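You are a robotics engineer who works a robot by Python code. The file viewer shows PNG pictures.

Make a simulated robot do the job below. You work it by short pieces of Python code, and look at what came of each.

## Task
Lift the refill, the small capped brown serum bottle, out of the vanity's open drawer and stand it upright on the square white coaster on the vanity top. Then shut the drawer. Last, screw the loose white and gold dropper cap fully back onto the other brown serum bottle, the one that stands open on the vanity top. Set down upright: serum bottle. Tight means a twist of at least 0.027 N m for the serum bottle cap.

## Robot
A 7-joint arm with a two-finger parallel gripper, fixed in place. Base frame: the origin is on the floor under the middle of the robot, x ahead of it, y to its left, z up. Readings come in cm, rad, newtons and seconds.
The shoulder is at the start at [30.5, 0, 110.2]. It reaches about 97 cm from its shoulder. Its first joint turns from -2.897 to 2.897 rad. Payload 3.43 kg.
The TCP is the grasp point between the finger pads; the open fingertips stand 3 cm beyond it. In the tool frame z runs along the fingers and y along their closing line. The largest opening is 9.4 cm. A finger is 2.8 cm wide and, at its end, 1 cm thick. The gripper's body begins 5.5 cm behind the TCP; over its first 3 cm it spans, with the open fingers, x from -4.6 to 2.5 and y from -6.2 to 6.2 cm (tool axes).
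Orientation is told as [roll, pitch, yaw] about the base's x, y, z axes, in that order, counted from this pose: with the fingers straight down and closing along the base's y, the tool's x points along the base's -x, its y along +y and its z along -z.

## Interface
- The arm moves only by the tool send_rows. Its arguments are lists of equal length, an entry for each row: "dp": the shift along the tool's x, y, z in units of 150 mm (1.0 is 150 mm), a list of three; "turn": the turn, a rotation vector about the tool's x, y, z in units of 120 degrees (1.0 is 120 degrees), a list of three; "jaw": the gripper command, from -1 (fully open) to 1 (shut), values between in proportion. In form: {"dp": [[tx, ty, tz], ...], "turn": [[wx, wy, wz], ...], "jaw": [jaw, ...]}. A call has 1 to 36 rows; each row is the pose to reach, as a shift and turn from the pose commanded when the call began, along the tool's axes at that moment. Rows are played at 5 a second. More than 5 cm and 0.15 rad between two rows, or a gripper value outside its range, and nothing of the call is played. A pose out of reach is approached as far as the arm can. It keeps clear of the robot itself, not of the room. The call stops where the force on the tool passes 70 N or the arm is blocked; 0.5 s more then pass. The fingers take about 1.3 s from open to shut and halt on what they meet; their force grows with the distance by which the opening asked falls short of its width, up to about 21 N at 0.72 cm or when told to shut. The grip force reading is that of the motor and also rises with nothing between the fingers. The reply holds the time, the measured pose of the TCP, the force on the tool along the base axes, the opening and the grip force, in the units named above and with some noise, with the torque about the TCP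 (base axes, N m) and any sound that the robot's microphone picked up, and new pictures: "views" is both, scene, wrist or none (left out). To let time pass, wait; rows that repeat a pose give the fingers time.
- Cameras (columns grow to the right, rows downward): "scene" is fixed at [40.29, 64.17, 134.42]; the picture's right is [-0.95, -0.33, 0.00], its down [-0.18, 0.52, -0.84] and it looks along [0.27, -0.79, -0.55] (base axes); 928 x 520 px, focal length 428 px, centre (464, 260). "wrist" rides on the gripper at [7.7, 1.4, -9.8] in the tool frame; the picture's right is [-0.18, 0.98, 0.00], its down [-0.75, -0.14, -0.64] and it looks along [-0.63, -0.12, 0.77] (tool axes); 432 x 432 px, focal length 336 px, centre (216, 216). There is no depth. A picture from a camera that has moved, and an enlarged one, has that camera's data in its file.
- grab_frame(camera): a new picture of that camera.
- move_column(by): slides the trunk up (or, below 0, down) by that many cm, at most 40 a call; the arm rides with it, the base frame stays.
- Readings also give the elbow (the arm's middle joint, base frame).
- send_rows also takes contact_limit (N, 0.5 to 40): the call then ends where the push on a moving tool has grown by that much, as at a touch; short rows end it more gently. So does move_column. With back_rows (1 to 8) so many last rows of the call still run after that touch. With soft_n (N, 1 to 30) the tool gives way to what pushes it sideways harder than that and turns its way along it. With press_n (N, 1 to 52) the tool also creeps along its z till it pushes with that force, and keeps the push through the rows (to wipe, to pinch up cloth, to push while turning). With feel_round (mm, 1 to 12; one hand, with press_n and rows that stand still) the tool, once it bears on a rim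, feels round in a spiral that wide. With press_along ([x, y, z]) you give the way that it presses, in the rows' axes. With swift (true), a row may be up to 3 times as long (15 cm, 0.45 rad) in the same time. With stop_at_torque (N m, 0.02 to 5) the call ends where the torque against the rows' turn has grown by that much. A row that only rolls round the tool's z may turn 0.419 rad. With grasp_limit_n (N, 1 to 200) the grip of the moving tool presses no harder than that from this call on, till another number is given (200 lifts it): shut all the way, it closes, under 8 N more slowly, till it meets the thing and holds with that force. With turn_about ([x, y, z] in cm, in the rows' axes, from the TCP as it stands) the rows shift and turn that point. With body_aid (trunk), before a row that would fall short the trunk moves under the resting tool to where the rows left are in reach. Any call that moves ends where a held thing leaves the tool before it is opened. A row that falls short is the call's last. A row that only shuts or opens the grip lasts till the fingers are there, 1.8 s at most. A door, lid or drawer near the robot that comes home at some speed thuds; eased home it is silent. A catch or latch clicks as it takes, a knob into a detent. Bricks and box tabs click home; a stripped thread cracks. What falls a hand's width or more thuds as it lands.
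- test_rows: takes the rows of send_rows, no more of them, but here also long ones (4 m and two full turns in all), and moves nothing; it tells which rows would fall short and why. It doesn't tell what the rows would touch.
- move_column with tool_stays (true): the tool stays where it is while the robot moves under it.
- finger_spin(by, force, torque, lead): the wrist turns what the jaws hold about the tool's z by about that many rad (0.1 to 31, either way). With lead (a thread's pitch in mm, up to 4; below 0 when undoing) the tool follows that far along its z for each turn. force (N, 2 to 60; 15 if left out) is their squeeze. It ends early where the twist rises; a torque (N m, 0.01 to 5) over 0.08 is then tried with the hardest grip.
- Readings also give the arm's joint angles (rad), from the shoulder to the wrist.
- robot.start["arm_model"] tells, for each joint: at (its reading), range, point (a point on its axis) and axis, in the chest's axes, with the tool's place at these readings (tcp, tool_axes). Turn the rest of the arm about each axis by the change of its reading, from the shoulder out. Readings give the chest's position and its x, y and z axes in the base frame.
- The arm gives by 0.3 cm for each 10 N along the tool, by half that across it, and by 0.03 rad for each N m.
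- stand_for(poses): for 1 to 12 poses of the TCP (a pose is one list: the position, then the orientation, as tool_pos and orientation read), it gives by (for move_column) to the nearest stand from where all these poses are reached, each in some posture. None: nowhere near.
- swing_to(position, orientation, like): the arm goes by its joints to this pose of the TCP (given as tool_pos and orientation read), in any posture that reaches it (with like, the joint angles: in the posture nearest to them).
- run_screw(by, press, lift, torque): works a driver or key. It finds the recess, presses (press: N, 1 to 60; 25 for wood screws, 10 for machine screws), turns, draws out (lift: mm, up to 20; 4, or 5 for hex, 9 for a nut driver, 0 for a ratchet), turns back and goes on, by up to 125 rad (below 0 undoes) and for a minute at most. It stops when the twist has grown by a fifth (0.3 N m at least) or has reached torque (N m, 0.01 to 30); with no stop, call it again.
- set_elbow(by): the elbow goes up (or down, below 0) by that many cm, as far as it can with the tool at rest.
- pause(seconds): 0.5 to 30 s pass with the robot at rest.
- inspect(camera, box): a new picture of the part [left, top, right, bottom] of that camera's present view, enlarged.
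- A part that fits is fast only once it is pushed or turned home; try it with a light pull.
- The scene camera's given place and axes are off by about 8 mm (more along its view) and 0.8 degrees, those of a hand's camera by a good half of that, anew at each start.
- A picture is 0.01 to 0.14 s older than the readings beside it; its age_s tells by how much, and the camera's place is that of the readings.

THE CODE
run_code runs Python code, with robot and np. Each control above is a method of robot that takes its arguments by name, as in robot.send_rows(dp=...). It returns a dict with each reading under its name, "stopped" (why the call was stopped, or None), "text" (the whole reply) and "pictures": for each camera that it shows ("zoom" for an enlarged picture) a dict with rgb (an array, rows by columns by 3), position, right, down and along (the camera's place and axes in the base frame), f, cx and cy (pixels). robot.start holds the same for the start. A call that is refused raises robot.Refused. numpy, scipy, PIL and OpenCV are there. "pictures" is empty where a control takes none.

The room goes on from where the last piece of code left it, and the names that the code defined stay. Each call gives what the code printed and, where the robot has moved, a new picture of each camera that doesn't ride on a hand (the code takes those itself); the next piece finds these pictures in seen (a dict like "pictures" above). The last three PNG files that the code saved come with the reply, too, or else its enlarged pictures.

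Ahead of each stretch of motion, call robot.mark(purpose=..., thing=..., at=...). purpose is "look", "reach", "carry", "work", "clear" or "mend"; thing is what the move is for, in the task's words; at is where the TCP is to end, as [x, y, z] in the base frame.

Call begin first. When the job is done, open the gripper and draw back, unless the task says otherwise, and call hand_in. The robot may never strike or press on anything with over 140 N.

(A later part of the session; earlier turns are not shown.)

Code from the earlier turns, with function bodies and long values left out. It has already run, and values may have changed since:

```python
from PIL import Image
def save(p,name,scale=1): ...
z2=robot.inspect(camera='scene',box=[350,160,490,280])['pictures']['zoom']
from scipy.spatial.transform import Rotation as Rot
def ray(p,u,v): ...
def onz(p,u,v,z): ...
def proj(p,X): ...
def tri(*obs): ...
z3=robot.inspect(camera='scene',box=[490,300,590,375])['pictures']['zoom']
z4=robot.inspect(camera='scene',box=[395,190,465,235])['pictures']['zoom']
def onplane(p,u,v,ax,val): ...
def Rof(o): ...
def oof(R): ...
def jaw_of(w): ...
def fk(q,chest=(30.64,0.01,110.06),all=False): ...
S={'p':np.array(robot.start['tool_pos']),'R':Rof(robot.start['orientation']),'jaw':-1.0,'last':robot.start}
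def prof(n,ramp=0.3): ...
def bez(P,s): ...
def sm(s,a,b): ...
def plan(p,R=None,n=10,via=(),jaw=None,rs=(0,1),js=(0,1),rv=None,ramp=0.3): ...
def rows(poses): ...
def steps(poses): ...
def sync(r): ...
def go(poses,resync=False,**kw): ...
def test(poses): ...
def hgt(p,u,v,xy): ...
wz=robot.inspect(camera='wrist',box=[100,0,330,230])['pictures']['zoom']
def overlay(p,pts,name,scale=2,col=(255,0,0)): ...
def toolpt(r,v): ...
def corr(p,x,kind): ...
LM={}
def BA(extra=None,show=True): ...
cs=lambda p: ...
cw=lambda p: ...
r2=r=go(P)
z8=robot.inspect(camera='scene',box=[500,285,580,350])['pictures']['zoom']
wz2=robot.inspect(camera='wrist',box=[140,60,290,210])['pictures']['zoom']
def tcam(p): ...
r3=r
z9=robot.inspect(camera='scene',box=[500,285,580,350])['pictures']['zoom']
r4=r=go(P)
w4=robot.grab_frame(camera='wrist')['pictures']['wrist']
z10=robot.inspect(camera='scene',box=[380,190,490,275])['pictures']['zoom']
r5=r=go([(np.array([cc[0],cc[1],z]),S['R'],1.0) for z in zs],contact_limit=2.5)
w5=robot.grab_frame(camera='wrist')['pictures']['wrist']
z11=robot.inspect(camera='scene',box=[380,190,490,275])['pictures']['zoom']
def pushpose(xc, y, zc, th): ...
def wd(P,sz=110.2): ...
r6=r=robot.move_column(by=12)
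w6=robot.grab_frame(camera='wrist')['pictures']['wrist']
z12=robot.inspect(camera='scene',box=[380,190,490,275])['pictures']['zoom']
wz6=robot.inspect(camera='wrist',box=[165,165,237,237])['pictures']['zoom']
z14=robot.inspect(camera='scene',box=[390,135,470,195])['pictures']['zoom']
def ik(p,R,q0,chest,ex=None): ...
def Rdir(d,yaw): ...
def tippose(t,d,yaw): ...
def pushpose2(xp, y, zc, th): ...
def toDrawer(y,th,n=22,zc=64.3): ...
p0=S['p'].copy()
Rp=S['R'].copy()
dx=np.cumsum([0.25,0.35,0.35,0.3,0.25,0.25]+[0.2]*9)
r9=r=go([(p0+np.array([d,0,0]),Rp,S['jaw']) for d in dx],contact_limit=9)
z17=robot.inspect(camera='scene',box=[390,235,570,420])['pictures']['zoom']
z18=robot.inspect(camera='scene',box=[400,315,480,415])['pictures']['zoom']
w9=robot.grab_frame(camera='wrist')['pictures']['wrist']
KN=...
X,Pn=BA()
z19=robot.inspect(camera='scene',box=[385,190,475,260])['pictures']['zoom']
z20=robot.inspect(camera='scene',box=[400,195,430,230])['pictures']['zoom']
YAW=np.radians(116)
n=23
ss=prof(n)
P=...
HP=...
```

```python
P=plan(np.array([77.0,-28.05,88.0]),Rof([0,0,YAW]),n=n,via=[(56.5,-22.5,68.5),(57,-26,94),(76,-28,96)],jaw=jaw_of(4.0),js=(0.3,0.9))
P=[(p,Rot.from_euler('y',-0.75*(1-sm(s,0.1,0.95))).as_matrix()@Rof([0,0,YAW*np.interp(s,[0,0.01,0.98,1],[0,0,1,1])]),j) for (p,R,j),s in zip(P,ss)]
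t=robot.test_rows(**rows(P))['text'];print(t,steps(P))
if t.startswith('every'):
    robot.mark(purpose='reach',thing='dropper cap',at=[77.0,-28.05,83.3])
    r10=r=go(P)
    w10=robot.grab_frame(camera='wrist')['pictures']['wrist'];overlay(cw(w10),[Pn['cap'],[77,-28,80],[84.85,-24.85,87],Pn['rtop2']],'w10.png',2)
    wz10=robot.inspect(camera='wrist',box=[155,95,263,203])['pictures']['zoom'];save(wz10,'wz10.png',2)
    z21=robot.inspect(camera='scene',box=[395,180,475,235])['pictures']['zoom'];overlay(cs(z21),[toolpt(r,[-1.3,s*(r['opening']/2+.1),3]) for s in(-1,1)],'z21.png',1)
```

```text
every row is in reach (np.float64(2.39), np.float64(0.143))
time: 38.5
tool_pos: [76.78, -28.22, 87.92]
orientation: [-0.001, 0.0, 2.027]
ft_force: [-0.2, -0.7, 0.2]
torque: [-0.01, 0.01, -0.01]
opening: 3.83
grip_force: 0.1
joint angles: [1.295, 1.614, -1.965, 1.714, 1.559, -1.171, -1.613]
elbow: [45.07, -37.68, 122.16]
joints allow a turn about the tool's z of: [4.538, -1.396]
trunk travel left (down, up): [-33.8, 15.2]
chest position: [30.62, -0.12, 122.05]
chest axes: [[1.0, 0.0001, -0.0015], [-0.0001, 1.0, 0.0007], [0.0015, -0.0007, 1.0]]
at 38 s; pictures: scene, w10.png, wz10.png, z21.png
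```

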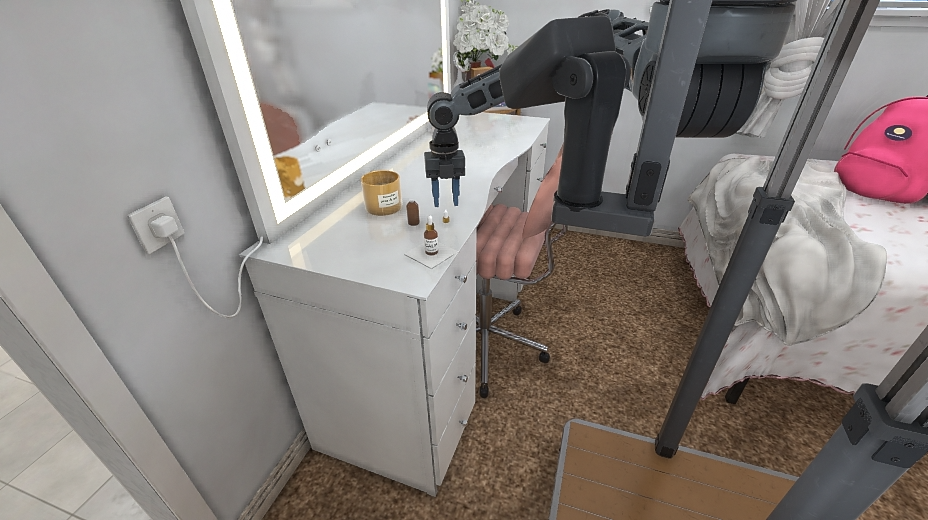

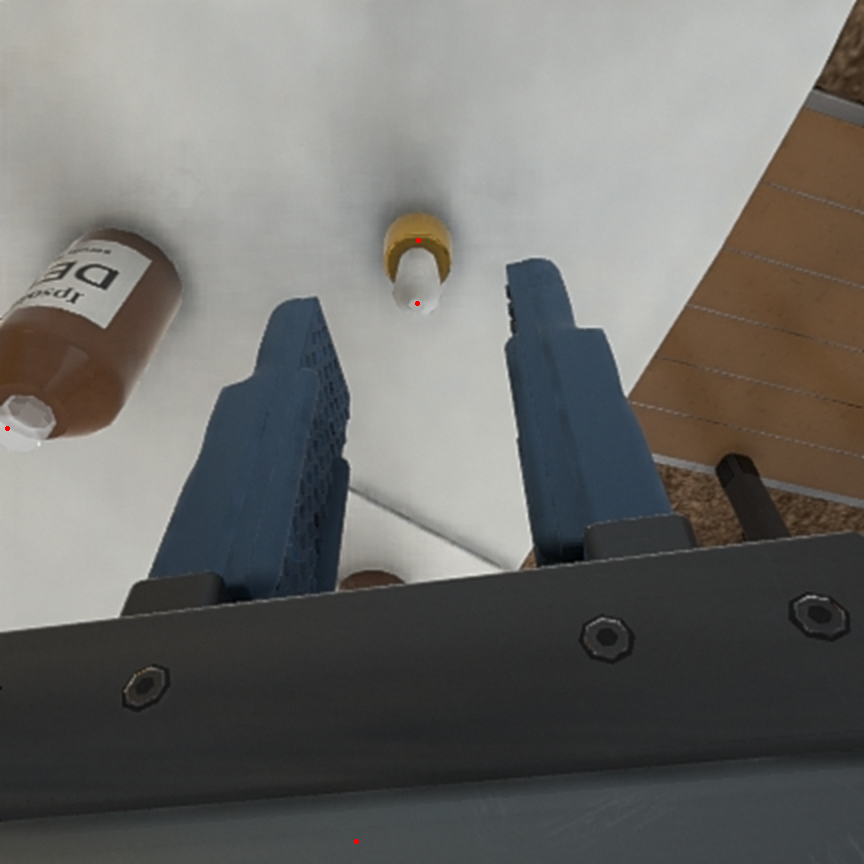

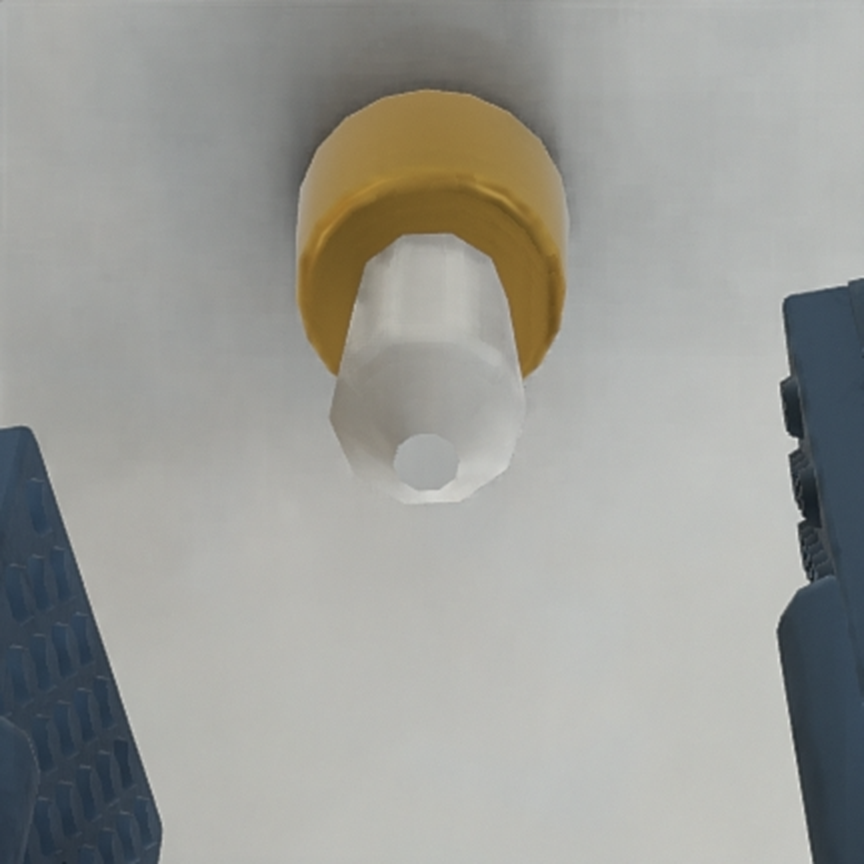

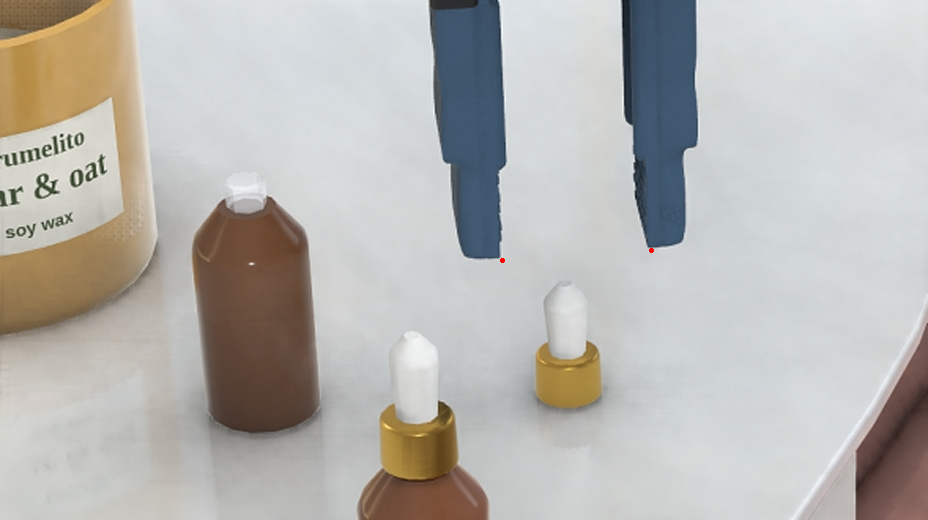

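```python
wn10=robot.inspect(camera='wrist',box=[0,175,72,247])['pictures']['zoom'];save(wn10,'wn10.png',2)
wl10=robot.inspect(camera='wrist',box=[0,100,130,230])['pictures']['zoom'];save(wl10,'wl10.png',2)
def scam_tool(p,r,uv,pt):
    # scene camera in the tool frame, shifted so that tool point pt falls on pixel uv
    c=cs(p);R=S['R'];q=dict(c)
    q['position']=R.T@(c['position']-np.array(r['tool_pos']))
    for k in('right','down','along'): q[k]=R.T@c[k]
    d=np.array(uv)-proj(q,pt);q['cx']+=d[0];q['cy']+=d[1];print('shift',d);return q
st=scam_tool(z21,r10,((499+649)/2,(258+247)/2),[-1.3,0,3])
print('cap top in tool',tri((st,565,284),(tcam(wz10),426/2,462/2)))
print('cap base in tool',tri((st,569,391),(tcam(wz10),434/2,211/2)))
print('neck top in tool',tri((st,245,181),(tcam(w10),16/2,426/2)))
print('neck base in tool',tri((st,246,204),(tcam(w10),31/2,415/2)))
print(tri((cs(z21),565,284),(cw(wz10),426/2,462/2),(cw(wz6),419/2,586/2)),S['R'].T@(wz10['position']-np.array(r10['tool_pos'])))
```

```text
shift [-3.319 -3.109]
cap top in tool (array([-0.109, -0.171,  4.557]), [0.01, 0.01])
cap base in tool (array([-0.067, -0.16 ,  7.931]), [0.02, 0.02])
neck top in tool (array([ 0.514, -8.598,  1.154]), [0.06, 0.06])
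neck base in tool (array([ 0.342, -8.633,  1.743]), [0.05, 0.05])
(array([ 76.988, -27.951,  83.499]), [0.03, 0.01, 0.02]) [ 7.607  1.285 -9.79 ]
at 38 s; pictures: wn10.png, wl10.png
```

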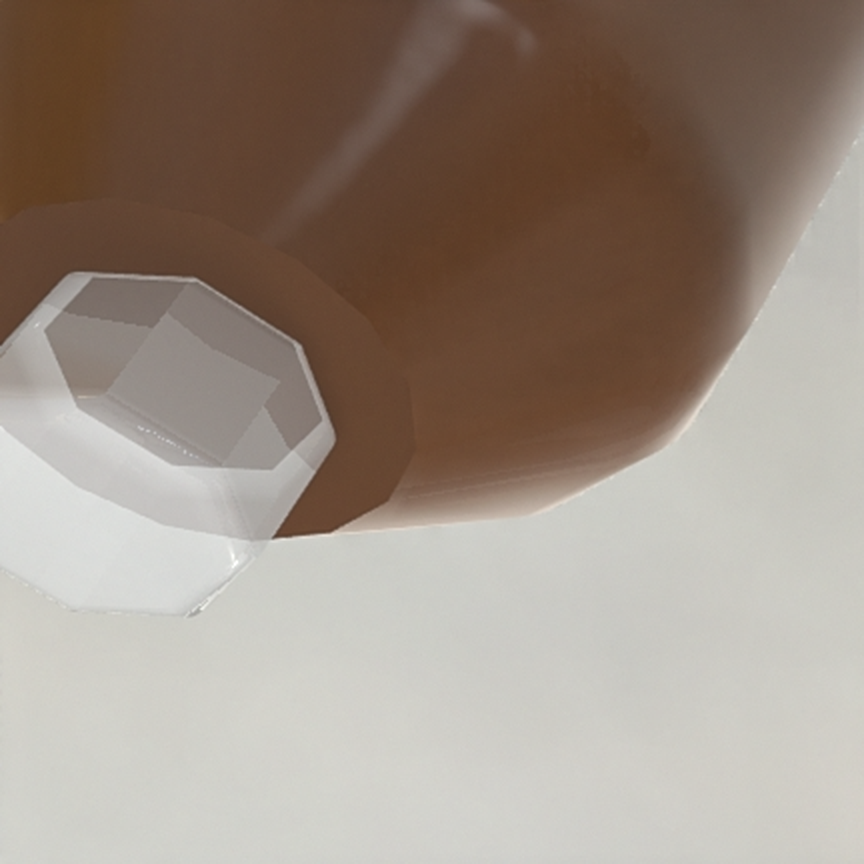

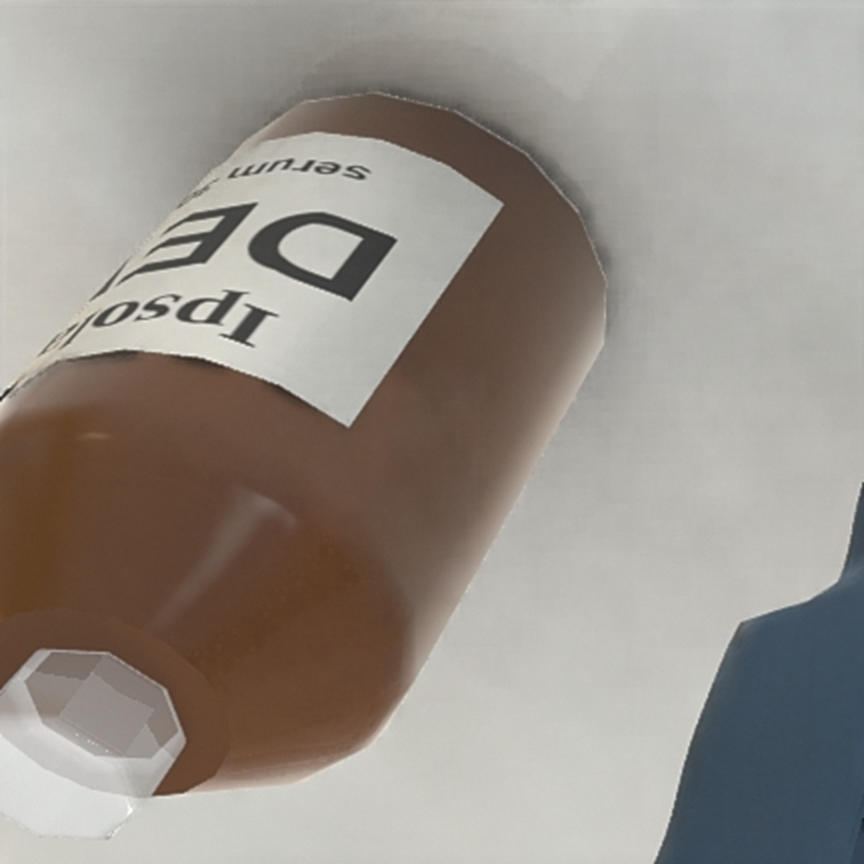

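```python
nb=tri((cs(z21),246,204),(cw(wn10),175/2,372/2));nt=tri((cs(z21),245,181),(cw(wn10),95/2,508/2));print(nb,nt)
print('tool',tri((st,246,204),(tcam(wn10),175/2,372/2)),tri((st,245,181),(tcam(wn10),95/2,508/2)))
r11=r=go(plan(np.array([77.03,-27.93,83.3]),n=8,jaw=jaw_of(3.0)),contact_limit=5)
wz11=robot.inspect(camera='wrist',box=[150,120,270,240])['pictures']['zoom'];overlay(tcam(wz11),[[0,0,3.28],[0,0,3.28-3.45]],'wz11.png',2)
z22=robot.inspect(camera='scene',box=[415,190,475,230])['pictures']['zoom'];save(z22,'z22.png')
```

```text
(array([ 84.783, -24.72 ,  86.277]), [0.04, 0.04]) (array([ 84.743, -24.691,  86.982]), [0.03, 0.03])
tool (array([ 0.409, -8.64 ,  1.77 ]), [0.04, 0.04]) (array([ 0.363, -8.617,  1.063]), [0.04, 0.04])
time: 41.1
tool_pos: [76.88, -28.04, 83.32]
orientation: [0.001, -0.001, 2.027]
ft_force: [-0.6, -1.3, 0.6]
torque: [-0.02, -0.02, 0.04]
opening: 3.12
grip_force: 0.0
joint angles: [1.272, 1.546, -2.019, 1.669, 1.499, -1.124, -1.609]
elbow: [45.71, -37.28, 119.75]
joints allow a turn about the tool's z of: [5.061, -1.396]
trunk travel left (down, up): [-33.8, 15.2]
chest position: [30.55, -0.12, 122.24]
chest axes: [[1.0, 0.0, -0.0015], [0.0, 1.0, 0.0007], [0.0015, -0.0007, 1.0]]
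at 41 s; pictures: scene, wz11.png, z22.png
```

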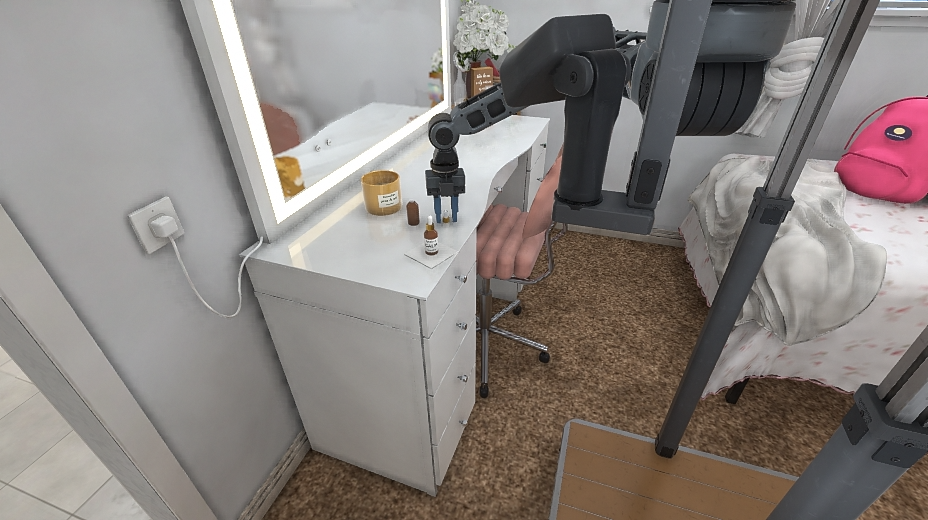

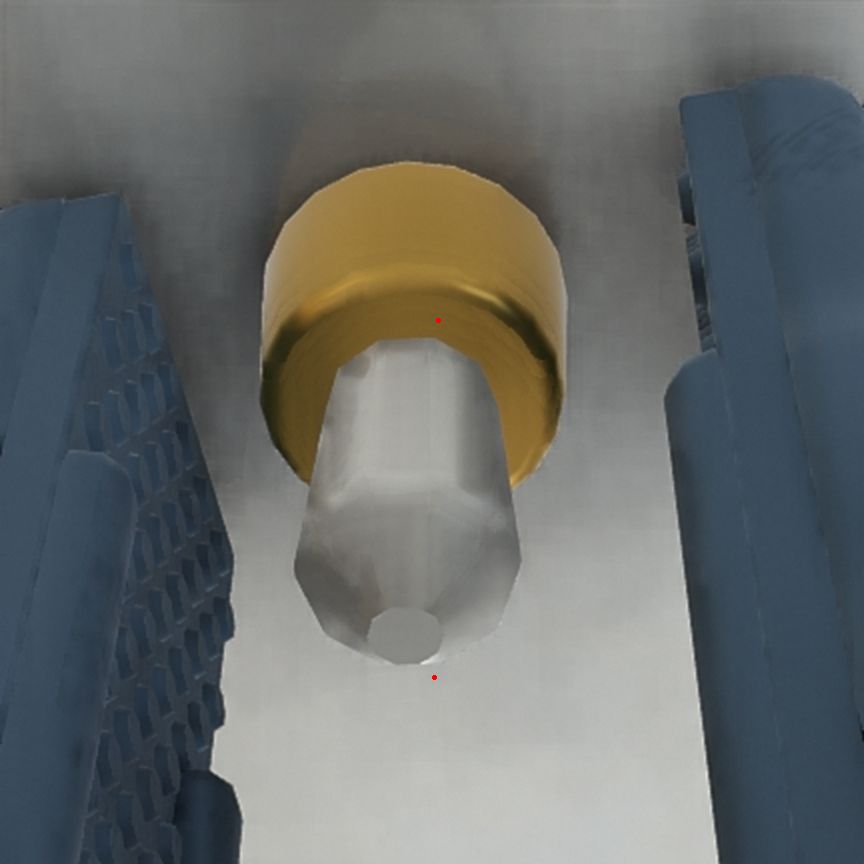

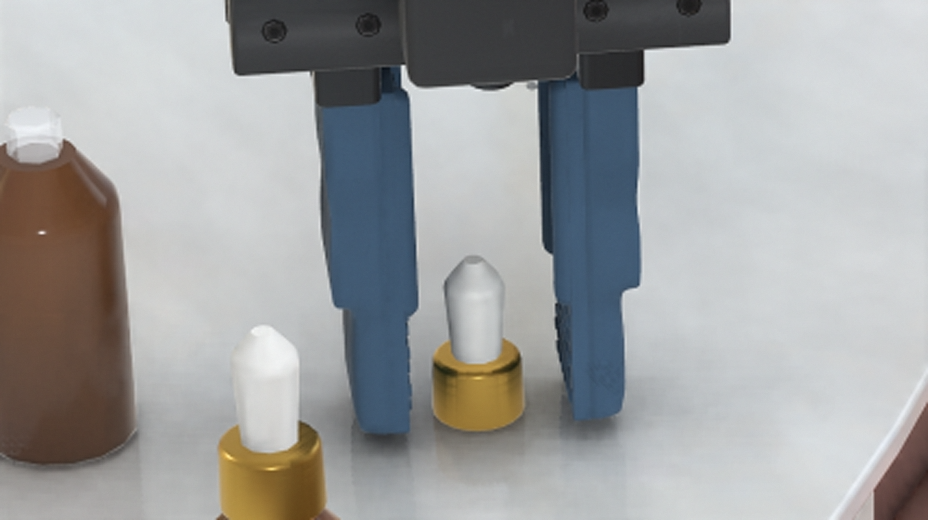

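```python
st=scam_tool(z22,r11,((409+574)/2,(433+420)/2),[-1.3,0,3])
print('cap top in tool',tri((st,473,260),(tcam(wz11),405/2,636/2)))
print('cap base in tool',tri((st,480,409),(tcam(wz11),415/2,295/2)))
tw=tcam(wz11)
print('tips',onz(tw,123/2,193/2,3),onz(tw,234/2,560/2,3),onz(tw,680/2,97/2,3))
def circ(c,rad,n=40): return [np.array(c)+rad*np.array([np.cos(a),np.sin(a),0]) for a in np.linspace(0,2*np.pi,n,endpoint=False)]
ct=tri((st,473,260),(tw,405/2,636/2))[0]
overlay(tw,circ(ct+[0,0,3.45],0.92)+circ(ct+[0,0,2.3],0.92),'a.png',2)
overlay(st,circ(ct+[0,0,3.45],0.92)+circ(ct+[0,0,2.3],0.92)+[[sx*1.3,sy*1.66,3] for sx in(-1,1) for sy in(-1,1)],'b.png',1)
```

```text
shift [ 1.859 -3.478]
cap top in tool (array([ 0.16 , -0.126, -0.003]), [0.0, 0.0])
cap base in tool (array([ 0.14 , -0.114,  3.383]), [0.01, 0.01])
tips [ 1.35  -1.616  3.   ] [-1.382 -1.633  3.   ] [1.362 1.661 3.   ]
at 41 s; pictures: a.png, b.png
```

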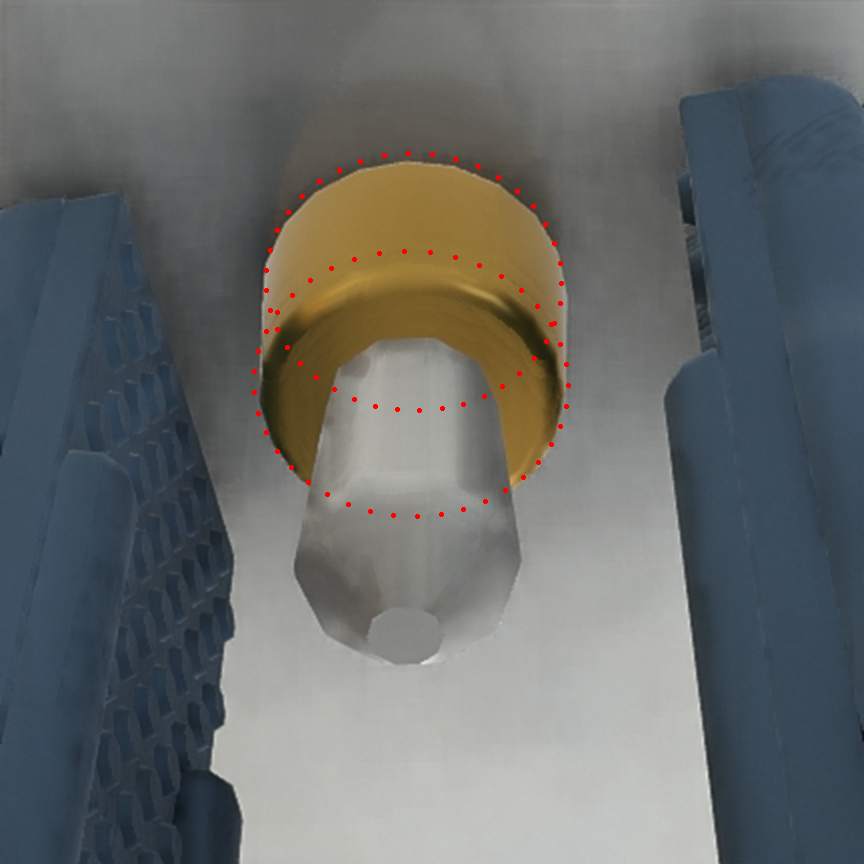

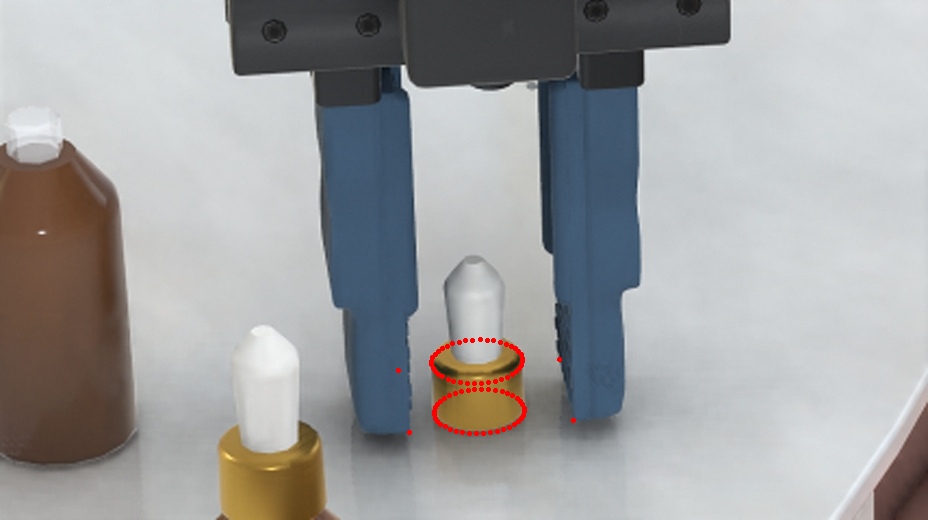

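```python
pg=S['p']+S['R']@np.array([0.15,-0.11,0.15])
r12=r=go([(pg,S['R'],jaw_of(2.6)),(pg,S['R'],1.0)],grasp_limit_n=17)
wz12=robot.inspect(camera='wrist',box=[150,120,270,240])['pictures']['zoom'];overlay(tcam(wz12),[[0,0,-0.15]]+circ([0,0,3.23],0.92),'wz12.png',2)
z23=robot.inspect(camera='scene',box=[415,190,475,230])['pictures']['zoom'];save(z23,'z23.png')
```

```text
time: 42.2
tool_pos: [76.84, -28.08, 83.18]
orientation: [0.001, 0.0, 2.026]
ft_force: [-0.3, 0.8, 0.5]
torque: [-0.01, 0.0, 0.01]
opening: 1.73
grip_force: 16.2
joint angles: [1.269, 1.543, -2.021, 1.66, 1.496, -1.126, -1.611]
elbow: [46.16, -37.73, 119.69]
joints allow a turn about the tool's z of: [5.061, -1.396]
trunk travel left (down, up): [-33.8, 15.2]
chest position: [30.55, -0.12, 122.24]
chest axes: [[1.0, 0.0, -0.0015], [0.0, 1.0, 0.0007], [0.0015, -0.0007, 1.0]]
at 42 s; pictures: scene, wz12.png, z23.png
```

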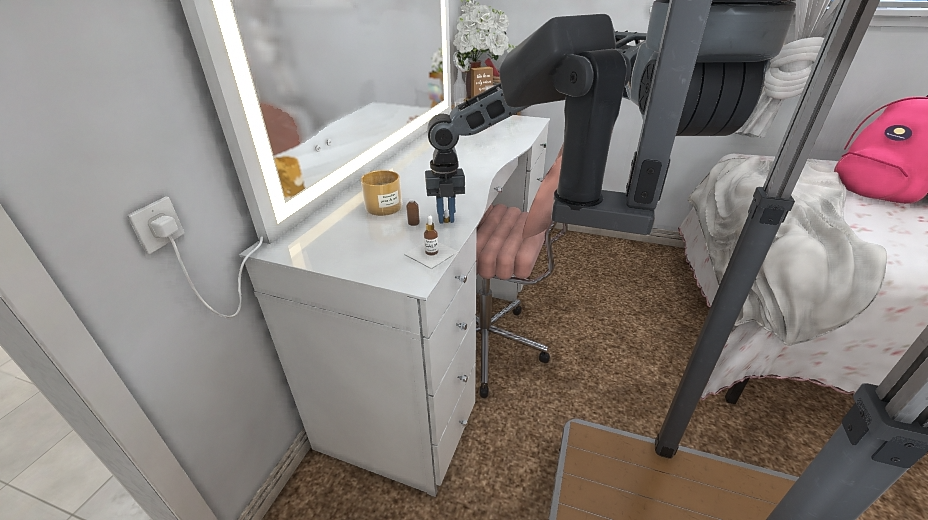

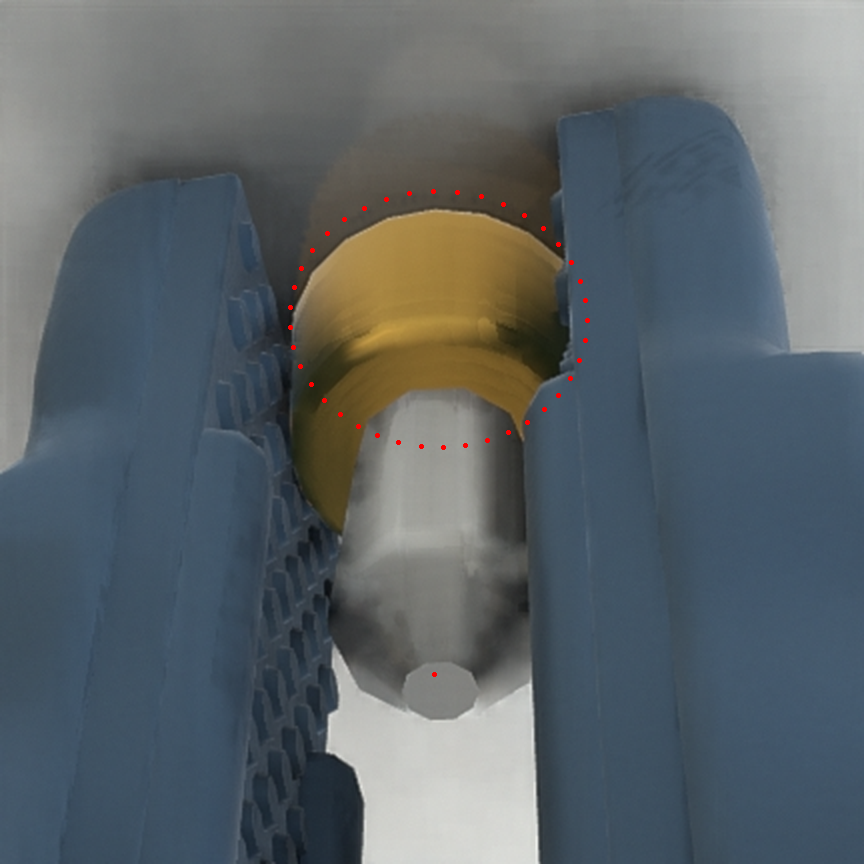

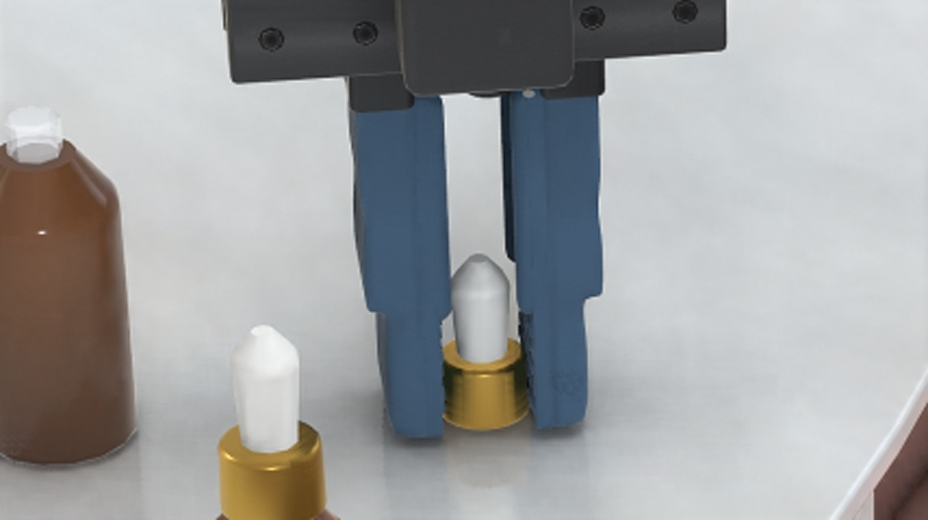

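```python
st=scam_tool(z23,r12,((443+536)/2,(437+429)/2),[-1.3,0,3])
print('cap top in tool',tri((st,478,258),(tcam(wz12),440/2,691/2)))
P=plan(np.array([84.85,-24.62,91.0]),n=12,via=[(77.1,-28,93),(83.5,-25.2,94.5)])
print(np.array([p for p,_,_ in P]))
robot.mark(purpose='carry',thing='dropper cap',at=[84.8,-24.7,89.7])
r13=r=go(P)
wz13=robot.inspect(camera='wrist',box=[130,70,300,240])['pictures']['zoom'];save(wz13,'wz13.png',2)
z24=robot.inspect(camera='scene',box=[395,180,430,230])['pictures']['zoom'];save(z24,'z24.png')
z25=robot.inspect(camera='scene',box=[400,183,425,208])['pictures']['zoom'];save(z25,'z25.png')
```

```text
shift [-2.934 -2.437]
cap top in tool (array([-0.011,  0.017, -0.274]), [0.01, 0.01])
[[ 77.194 -28.016  83.403]
 [ 77.215 -28.001  84.311]
 [ 77.339 -27.938  85.776]
 [ 77.651 -27.792  87.461]
 [ 78.189 -27.548  89.091]
 [ 78.997 -27.187  90.581]
 [ 80.112 -26.692  91.809]
 [ 81.525 -26.07   92.58 ]
 [ 83.084 -25.387  92.632]
 [ 84.258 -24.876  91.947]
 [ 84.753 -24.662  91.226]
 [ 84.85  -24.62   91.   ]]
time: 44.9
tool_pos: [84.65, -24.58, 90.86]
orientation: [0.003, 0.0, 2.026]
ft_force: [0.7, 0.3, 0.3]
torque: [-0.04, 0.04, 0.03]
opening: 1.73
grip_force: 16.0
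joint angles: [1.107, 1.618, -1.902, 1.534, 1.632, -1.243, -1.616]
elbow: [52.14, -34.39, 122.85]
joints allow a turn about the tool's z of: [4.887, -1.396]
trunk travel left (down, up): [-33.8, 15.2]
chest position: [30.65, -0.09, 122.17]
chest axes: [[1.0, 0.0, -0.0016], [0.0, 1.0, 0.0006], [0.0016, -0.0006, 1.0]]
at 45 s; pictures: scene, wz13.png, z24.png, z25.png
```

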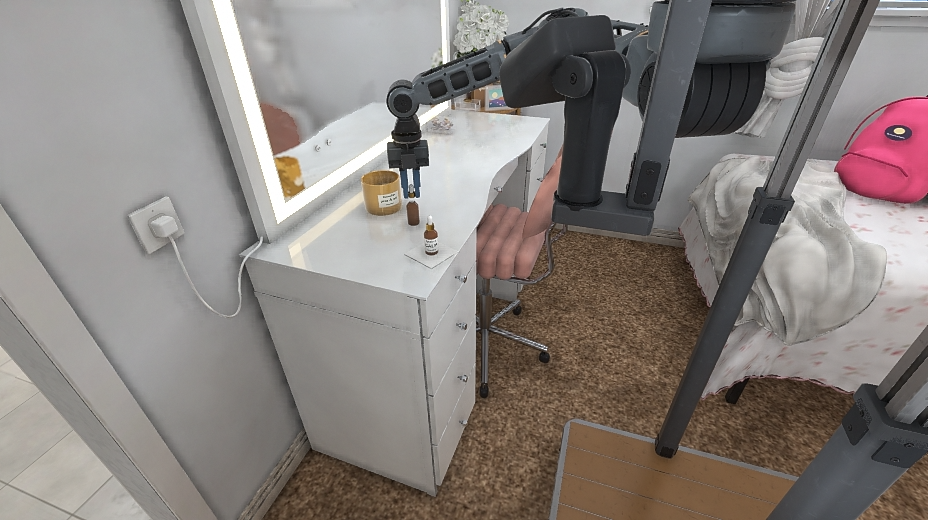

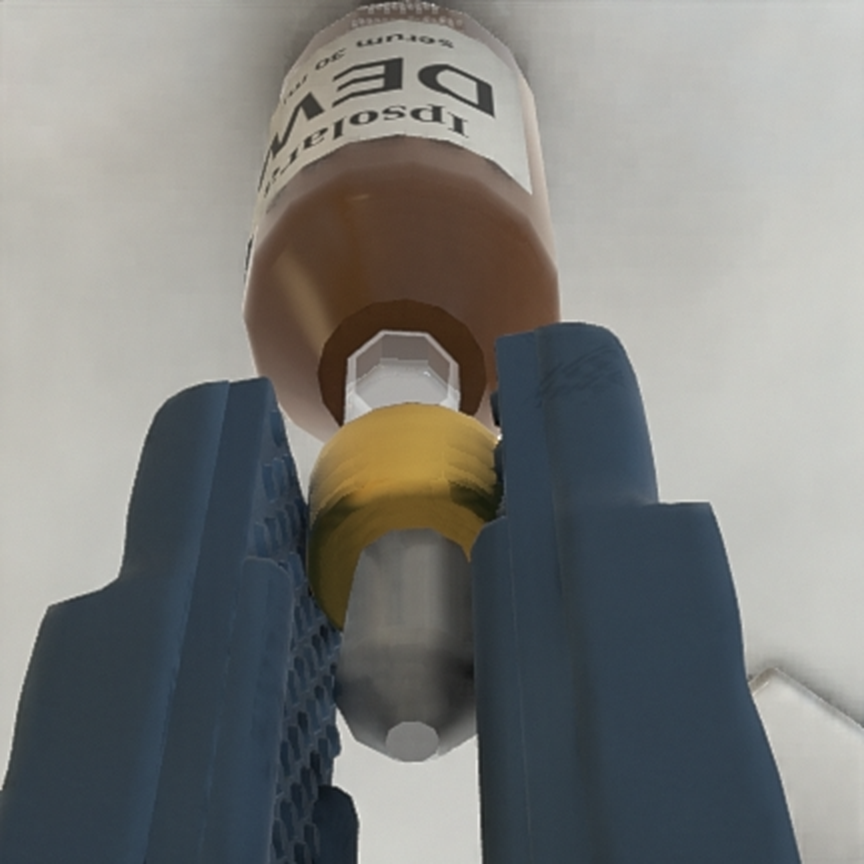

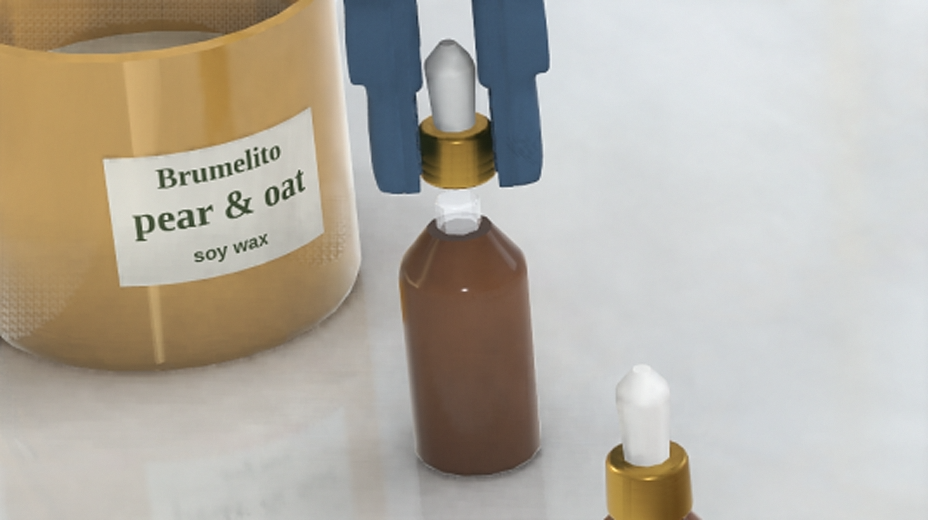

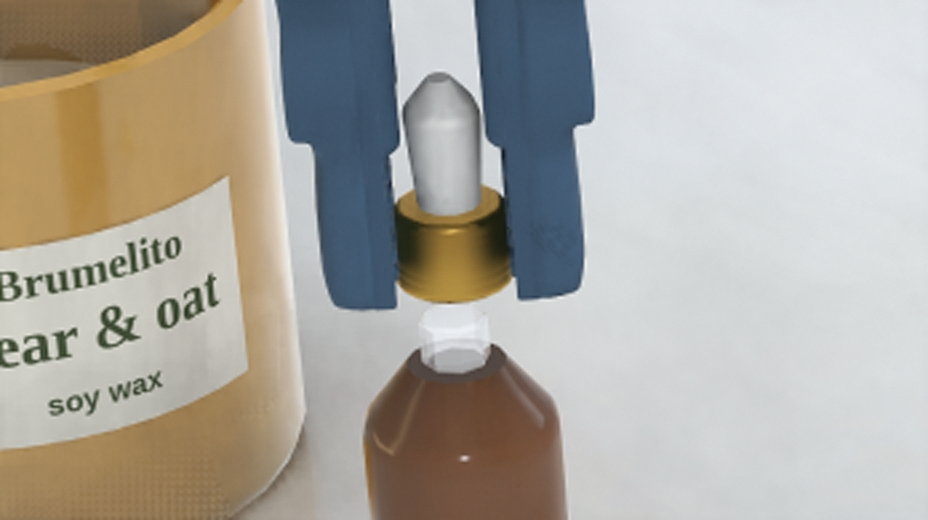

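```python
st=scam_tool(z25,r13,((397+518)/2,(309+300)/2),[-1.3,0,3]);tw=tcam(wz13)
ct,e=tri((st,439,77),(tw,412/2,741/2));print('cap top',ct,e)
nbt,e=tri((st,457,360),(tw,402/2,376/2));print('neck base',nbt,e)
pts=circ(ct+[0,0,3.39],0.92,24)+circ(nbt,0.53,16)+circ(nbt,0.78,24)+circ(nbt-[0,0,0.7],0.53,16)
overlay(tw,pts+circ(nbt+[0,0,6.28],1.65,30),'a.png',2);overlay(st,pts,'b.png',2);Image.open('b.png').crop((600,100,1250,900)).save('b.png')
```

```text
shift [ 1.714 -4.364]
cap top [-0.014  0.019 -0.261] [0.01, 0.01]
neck base [ 0.253 -0.071  4.721] [0.02, 0.02]
at 45 s; pictures: a.png, b.png
```

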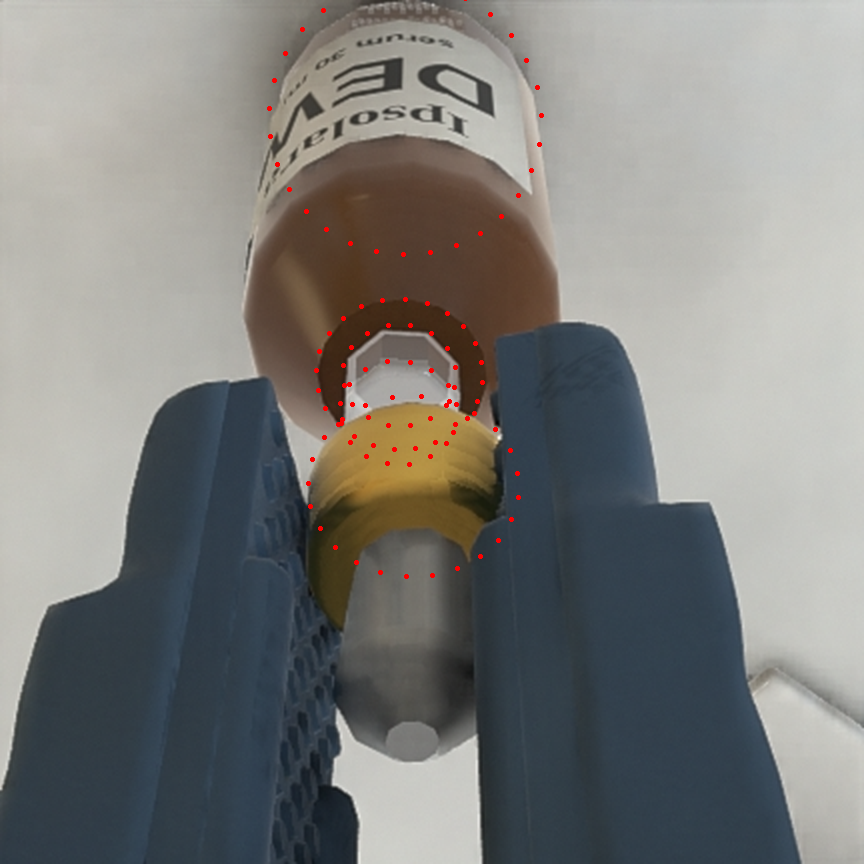

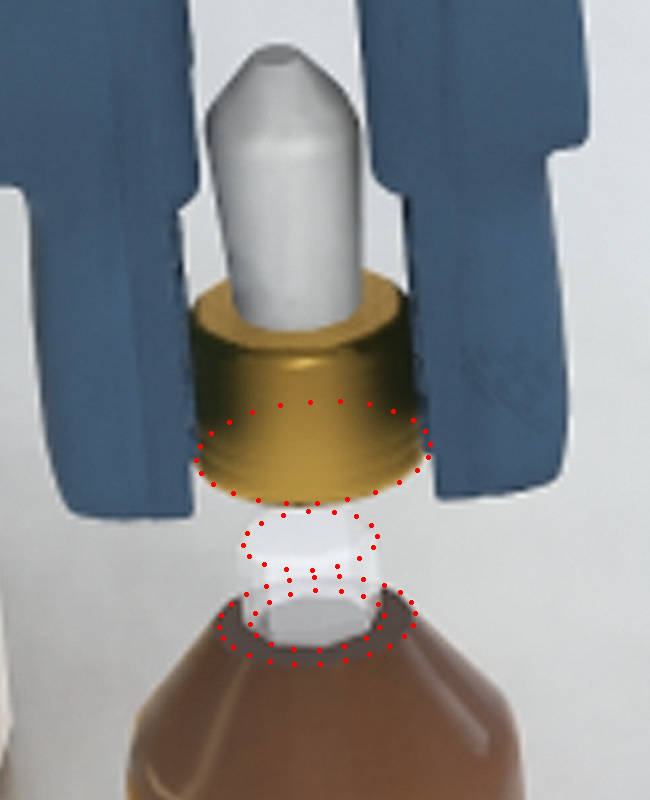

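```python
pa=S['p'].copy();Rc=S['R'].copy()
r14=r=go([(pa+Rc@np.array(d),Rc,1.0) for d in([0.13,-0.04,0.2],[0.26,-0.09,0.45],[0.26,-0.09,0.65])])
wz14=robot.inspect(camera='wrist',box=[130,70,300,240])['pictures']['zoom'];overlay(tcam(wz14),circ([-0.02,0.02,4.07],0.78,24),'wz14.png',2)
z26=robot.inspect(camera='scene',box=[400,183,425,208])['pictures']['zoom'];save(z26,'z26.png')
```

```text
time: 45.7
tool_pos: [84.82, -24.84, 90.27]
orientation: [0.003, 0.0, 2.025]
ft_force: [-0.3, -0.3, -0.4]
torque: [-0.02, -0.01, 0.01]
opening: 1.73
grip_force: 16.3
joint angles: [1.101, 1.607, -1.906, 1.517, 1.627, -1.239, -1.625]
elbow: [51.73, -34.53, 122.16]
joints allow a turn about the tool's z of: [4.887, -1.222]
trunk travel left (down, up): [-33.8, 15.2]
chest position: [30.65, -0.08, 122.17]
chest axes: [[1.0, 0.0, -0.0016], [0.0, 1.0, 0.0006], [0.0016, -0.0006, 1.0]]
at 46 s; pictures: scene, wz14.png, z26.png
```

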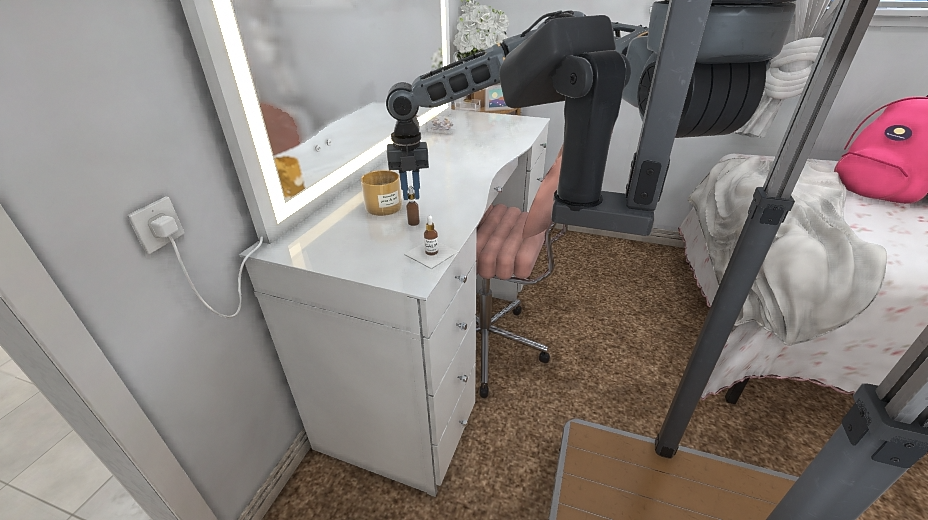

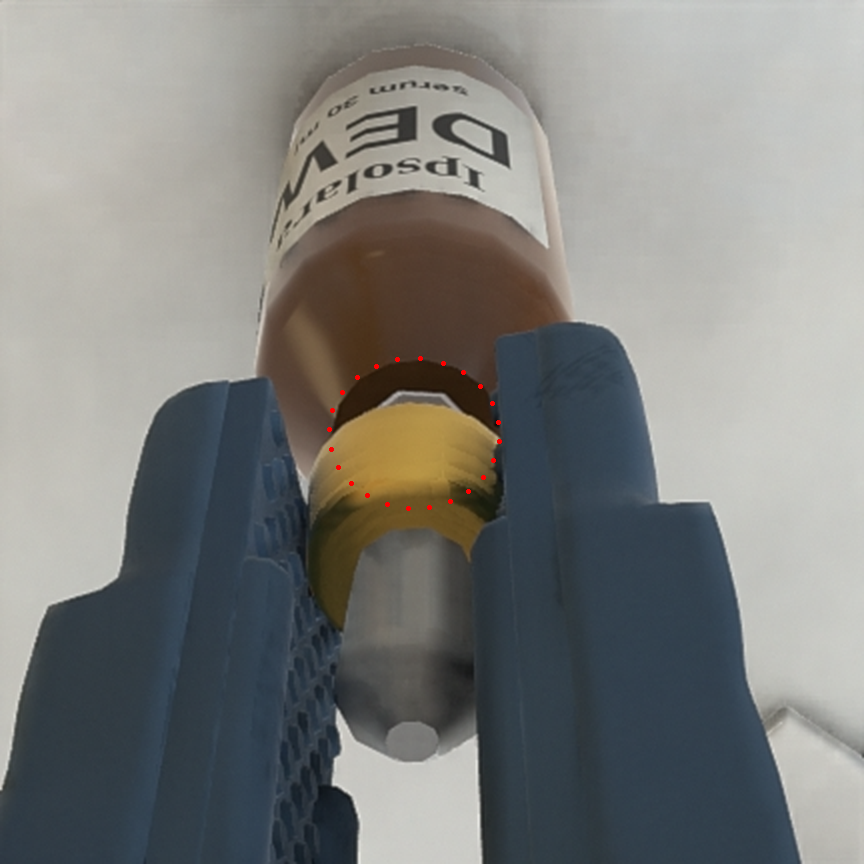

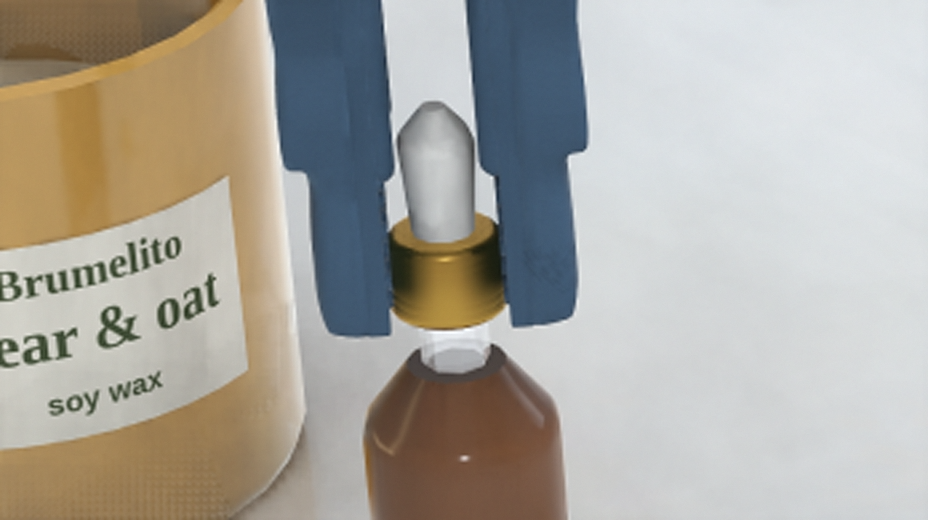

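```python
pa=S['p'].copy()
r15=r=go([(pa+Rc@np.array([0,0.03,d]),Rc,1.0) for d in np.arange(0.12,1.35,0.1)],contact_limit=3)
wz15=robot.inspect(camera='wrist',box=[130,70,300,240])['pictures']['zoom'];save(wz15,'wz15.png',2)
z27=robot.inspect(camera='scene',box=[400,183,425,208])['pictures']['zoom'];save(z27,'z27.png')
z28=robot.inspect(camera='scene',box=[395,180,430,230])['pictures']['zoom'];save(z28,'z28.png')
```

```text
time: 48.0
tool_pos: [84.85, -24.95, 89.73]
orientation: [0.001, 0.0, 2.025]
ft_force: [-0.6, 0.6, 0.3]
torque: [0.01, 0.0, 0.03]
opening: 1.72
grip_force: 15.8
joint angles: [1.098, 1.609, -1.923, 1.513, 1.632, -1.22, -1.628]
elbow: [52.18, -34.29, 122.5]
joints allow a turn about the tool's z of: [4.887, -1.396]
trunk travel left (down, up): [-33.8, 15.2]
chest position: [30.65, -0.09, 122.15]
chest axes: [[1.0, 0.0, -0.0016], [0.0, 1.0, 0.0006], [0.0016, -0.0006, 1.0]]
stopped in row 9: the force on the tool changed by as much as was asked; the commanded pose now lies on the row's line, as far along as the tool got
at 48 s; pictures: scene, wz15.png, z27.png, z28.png
```

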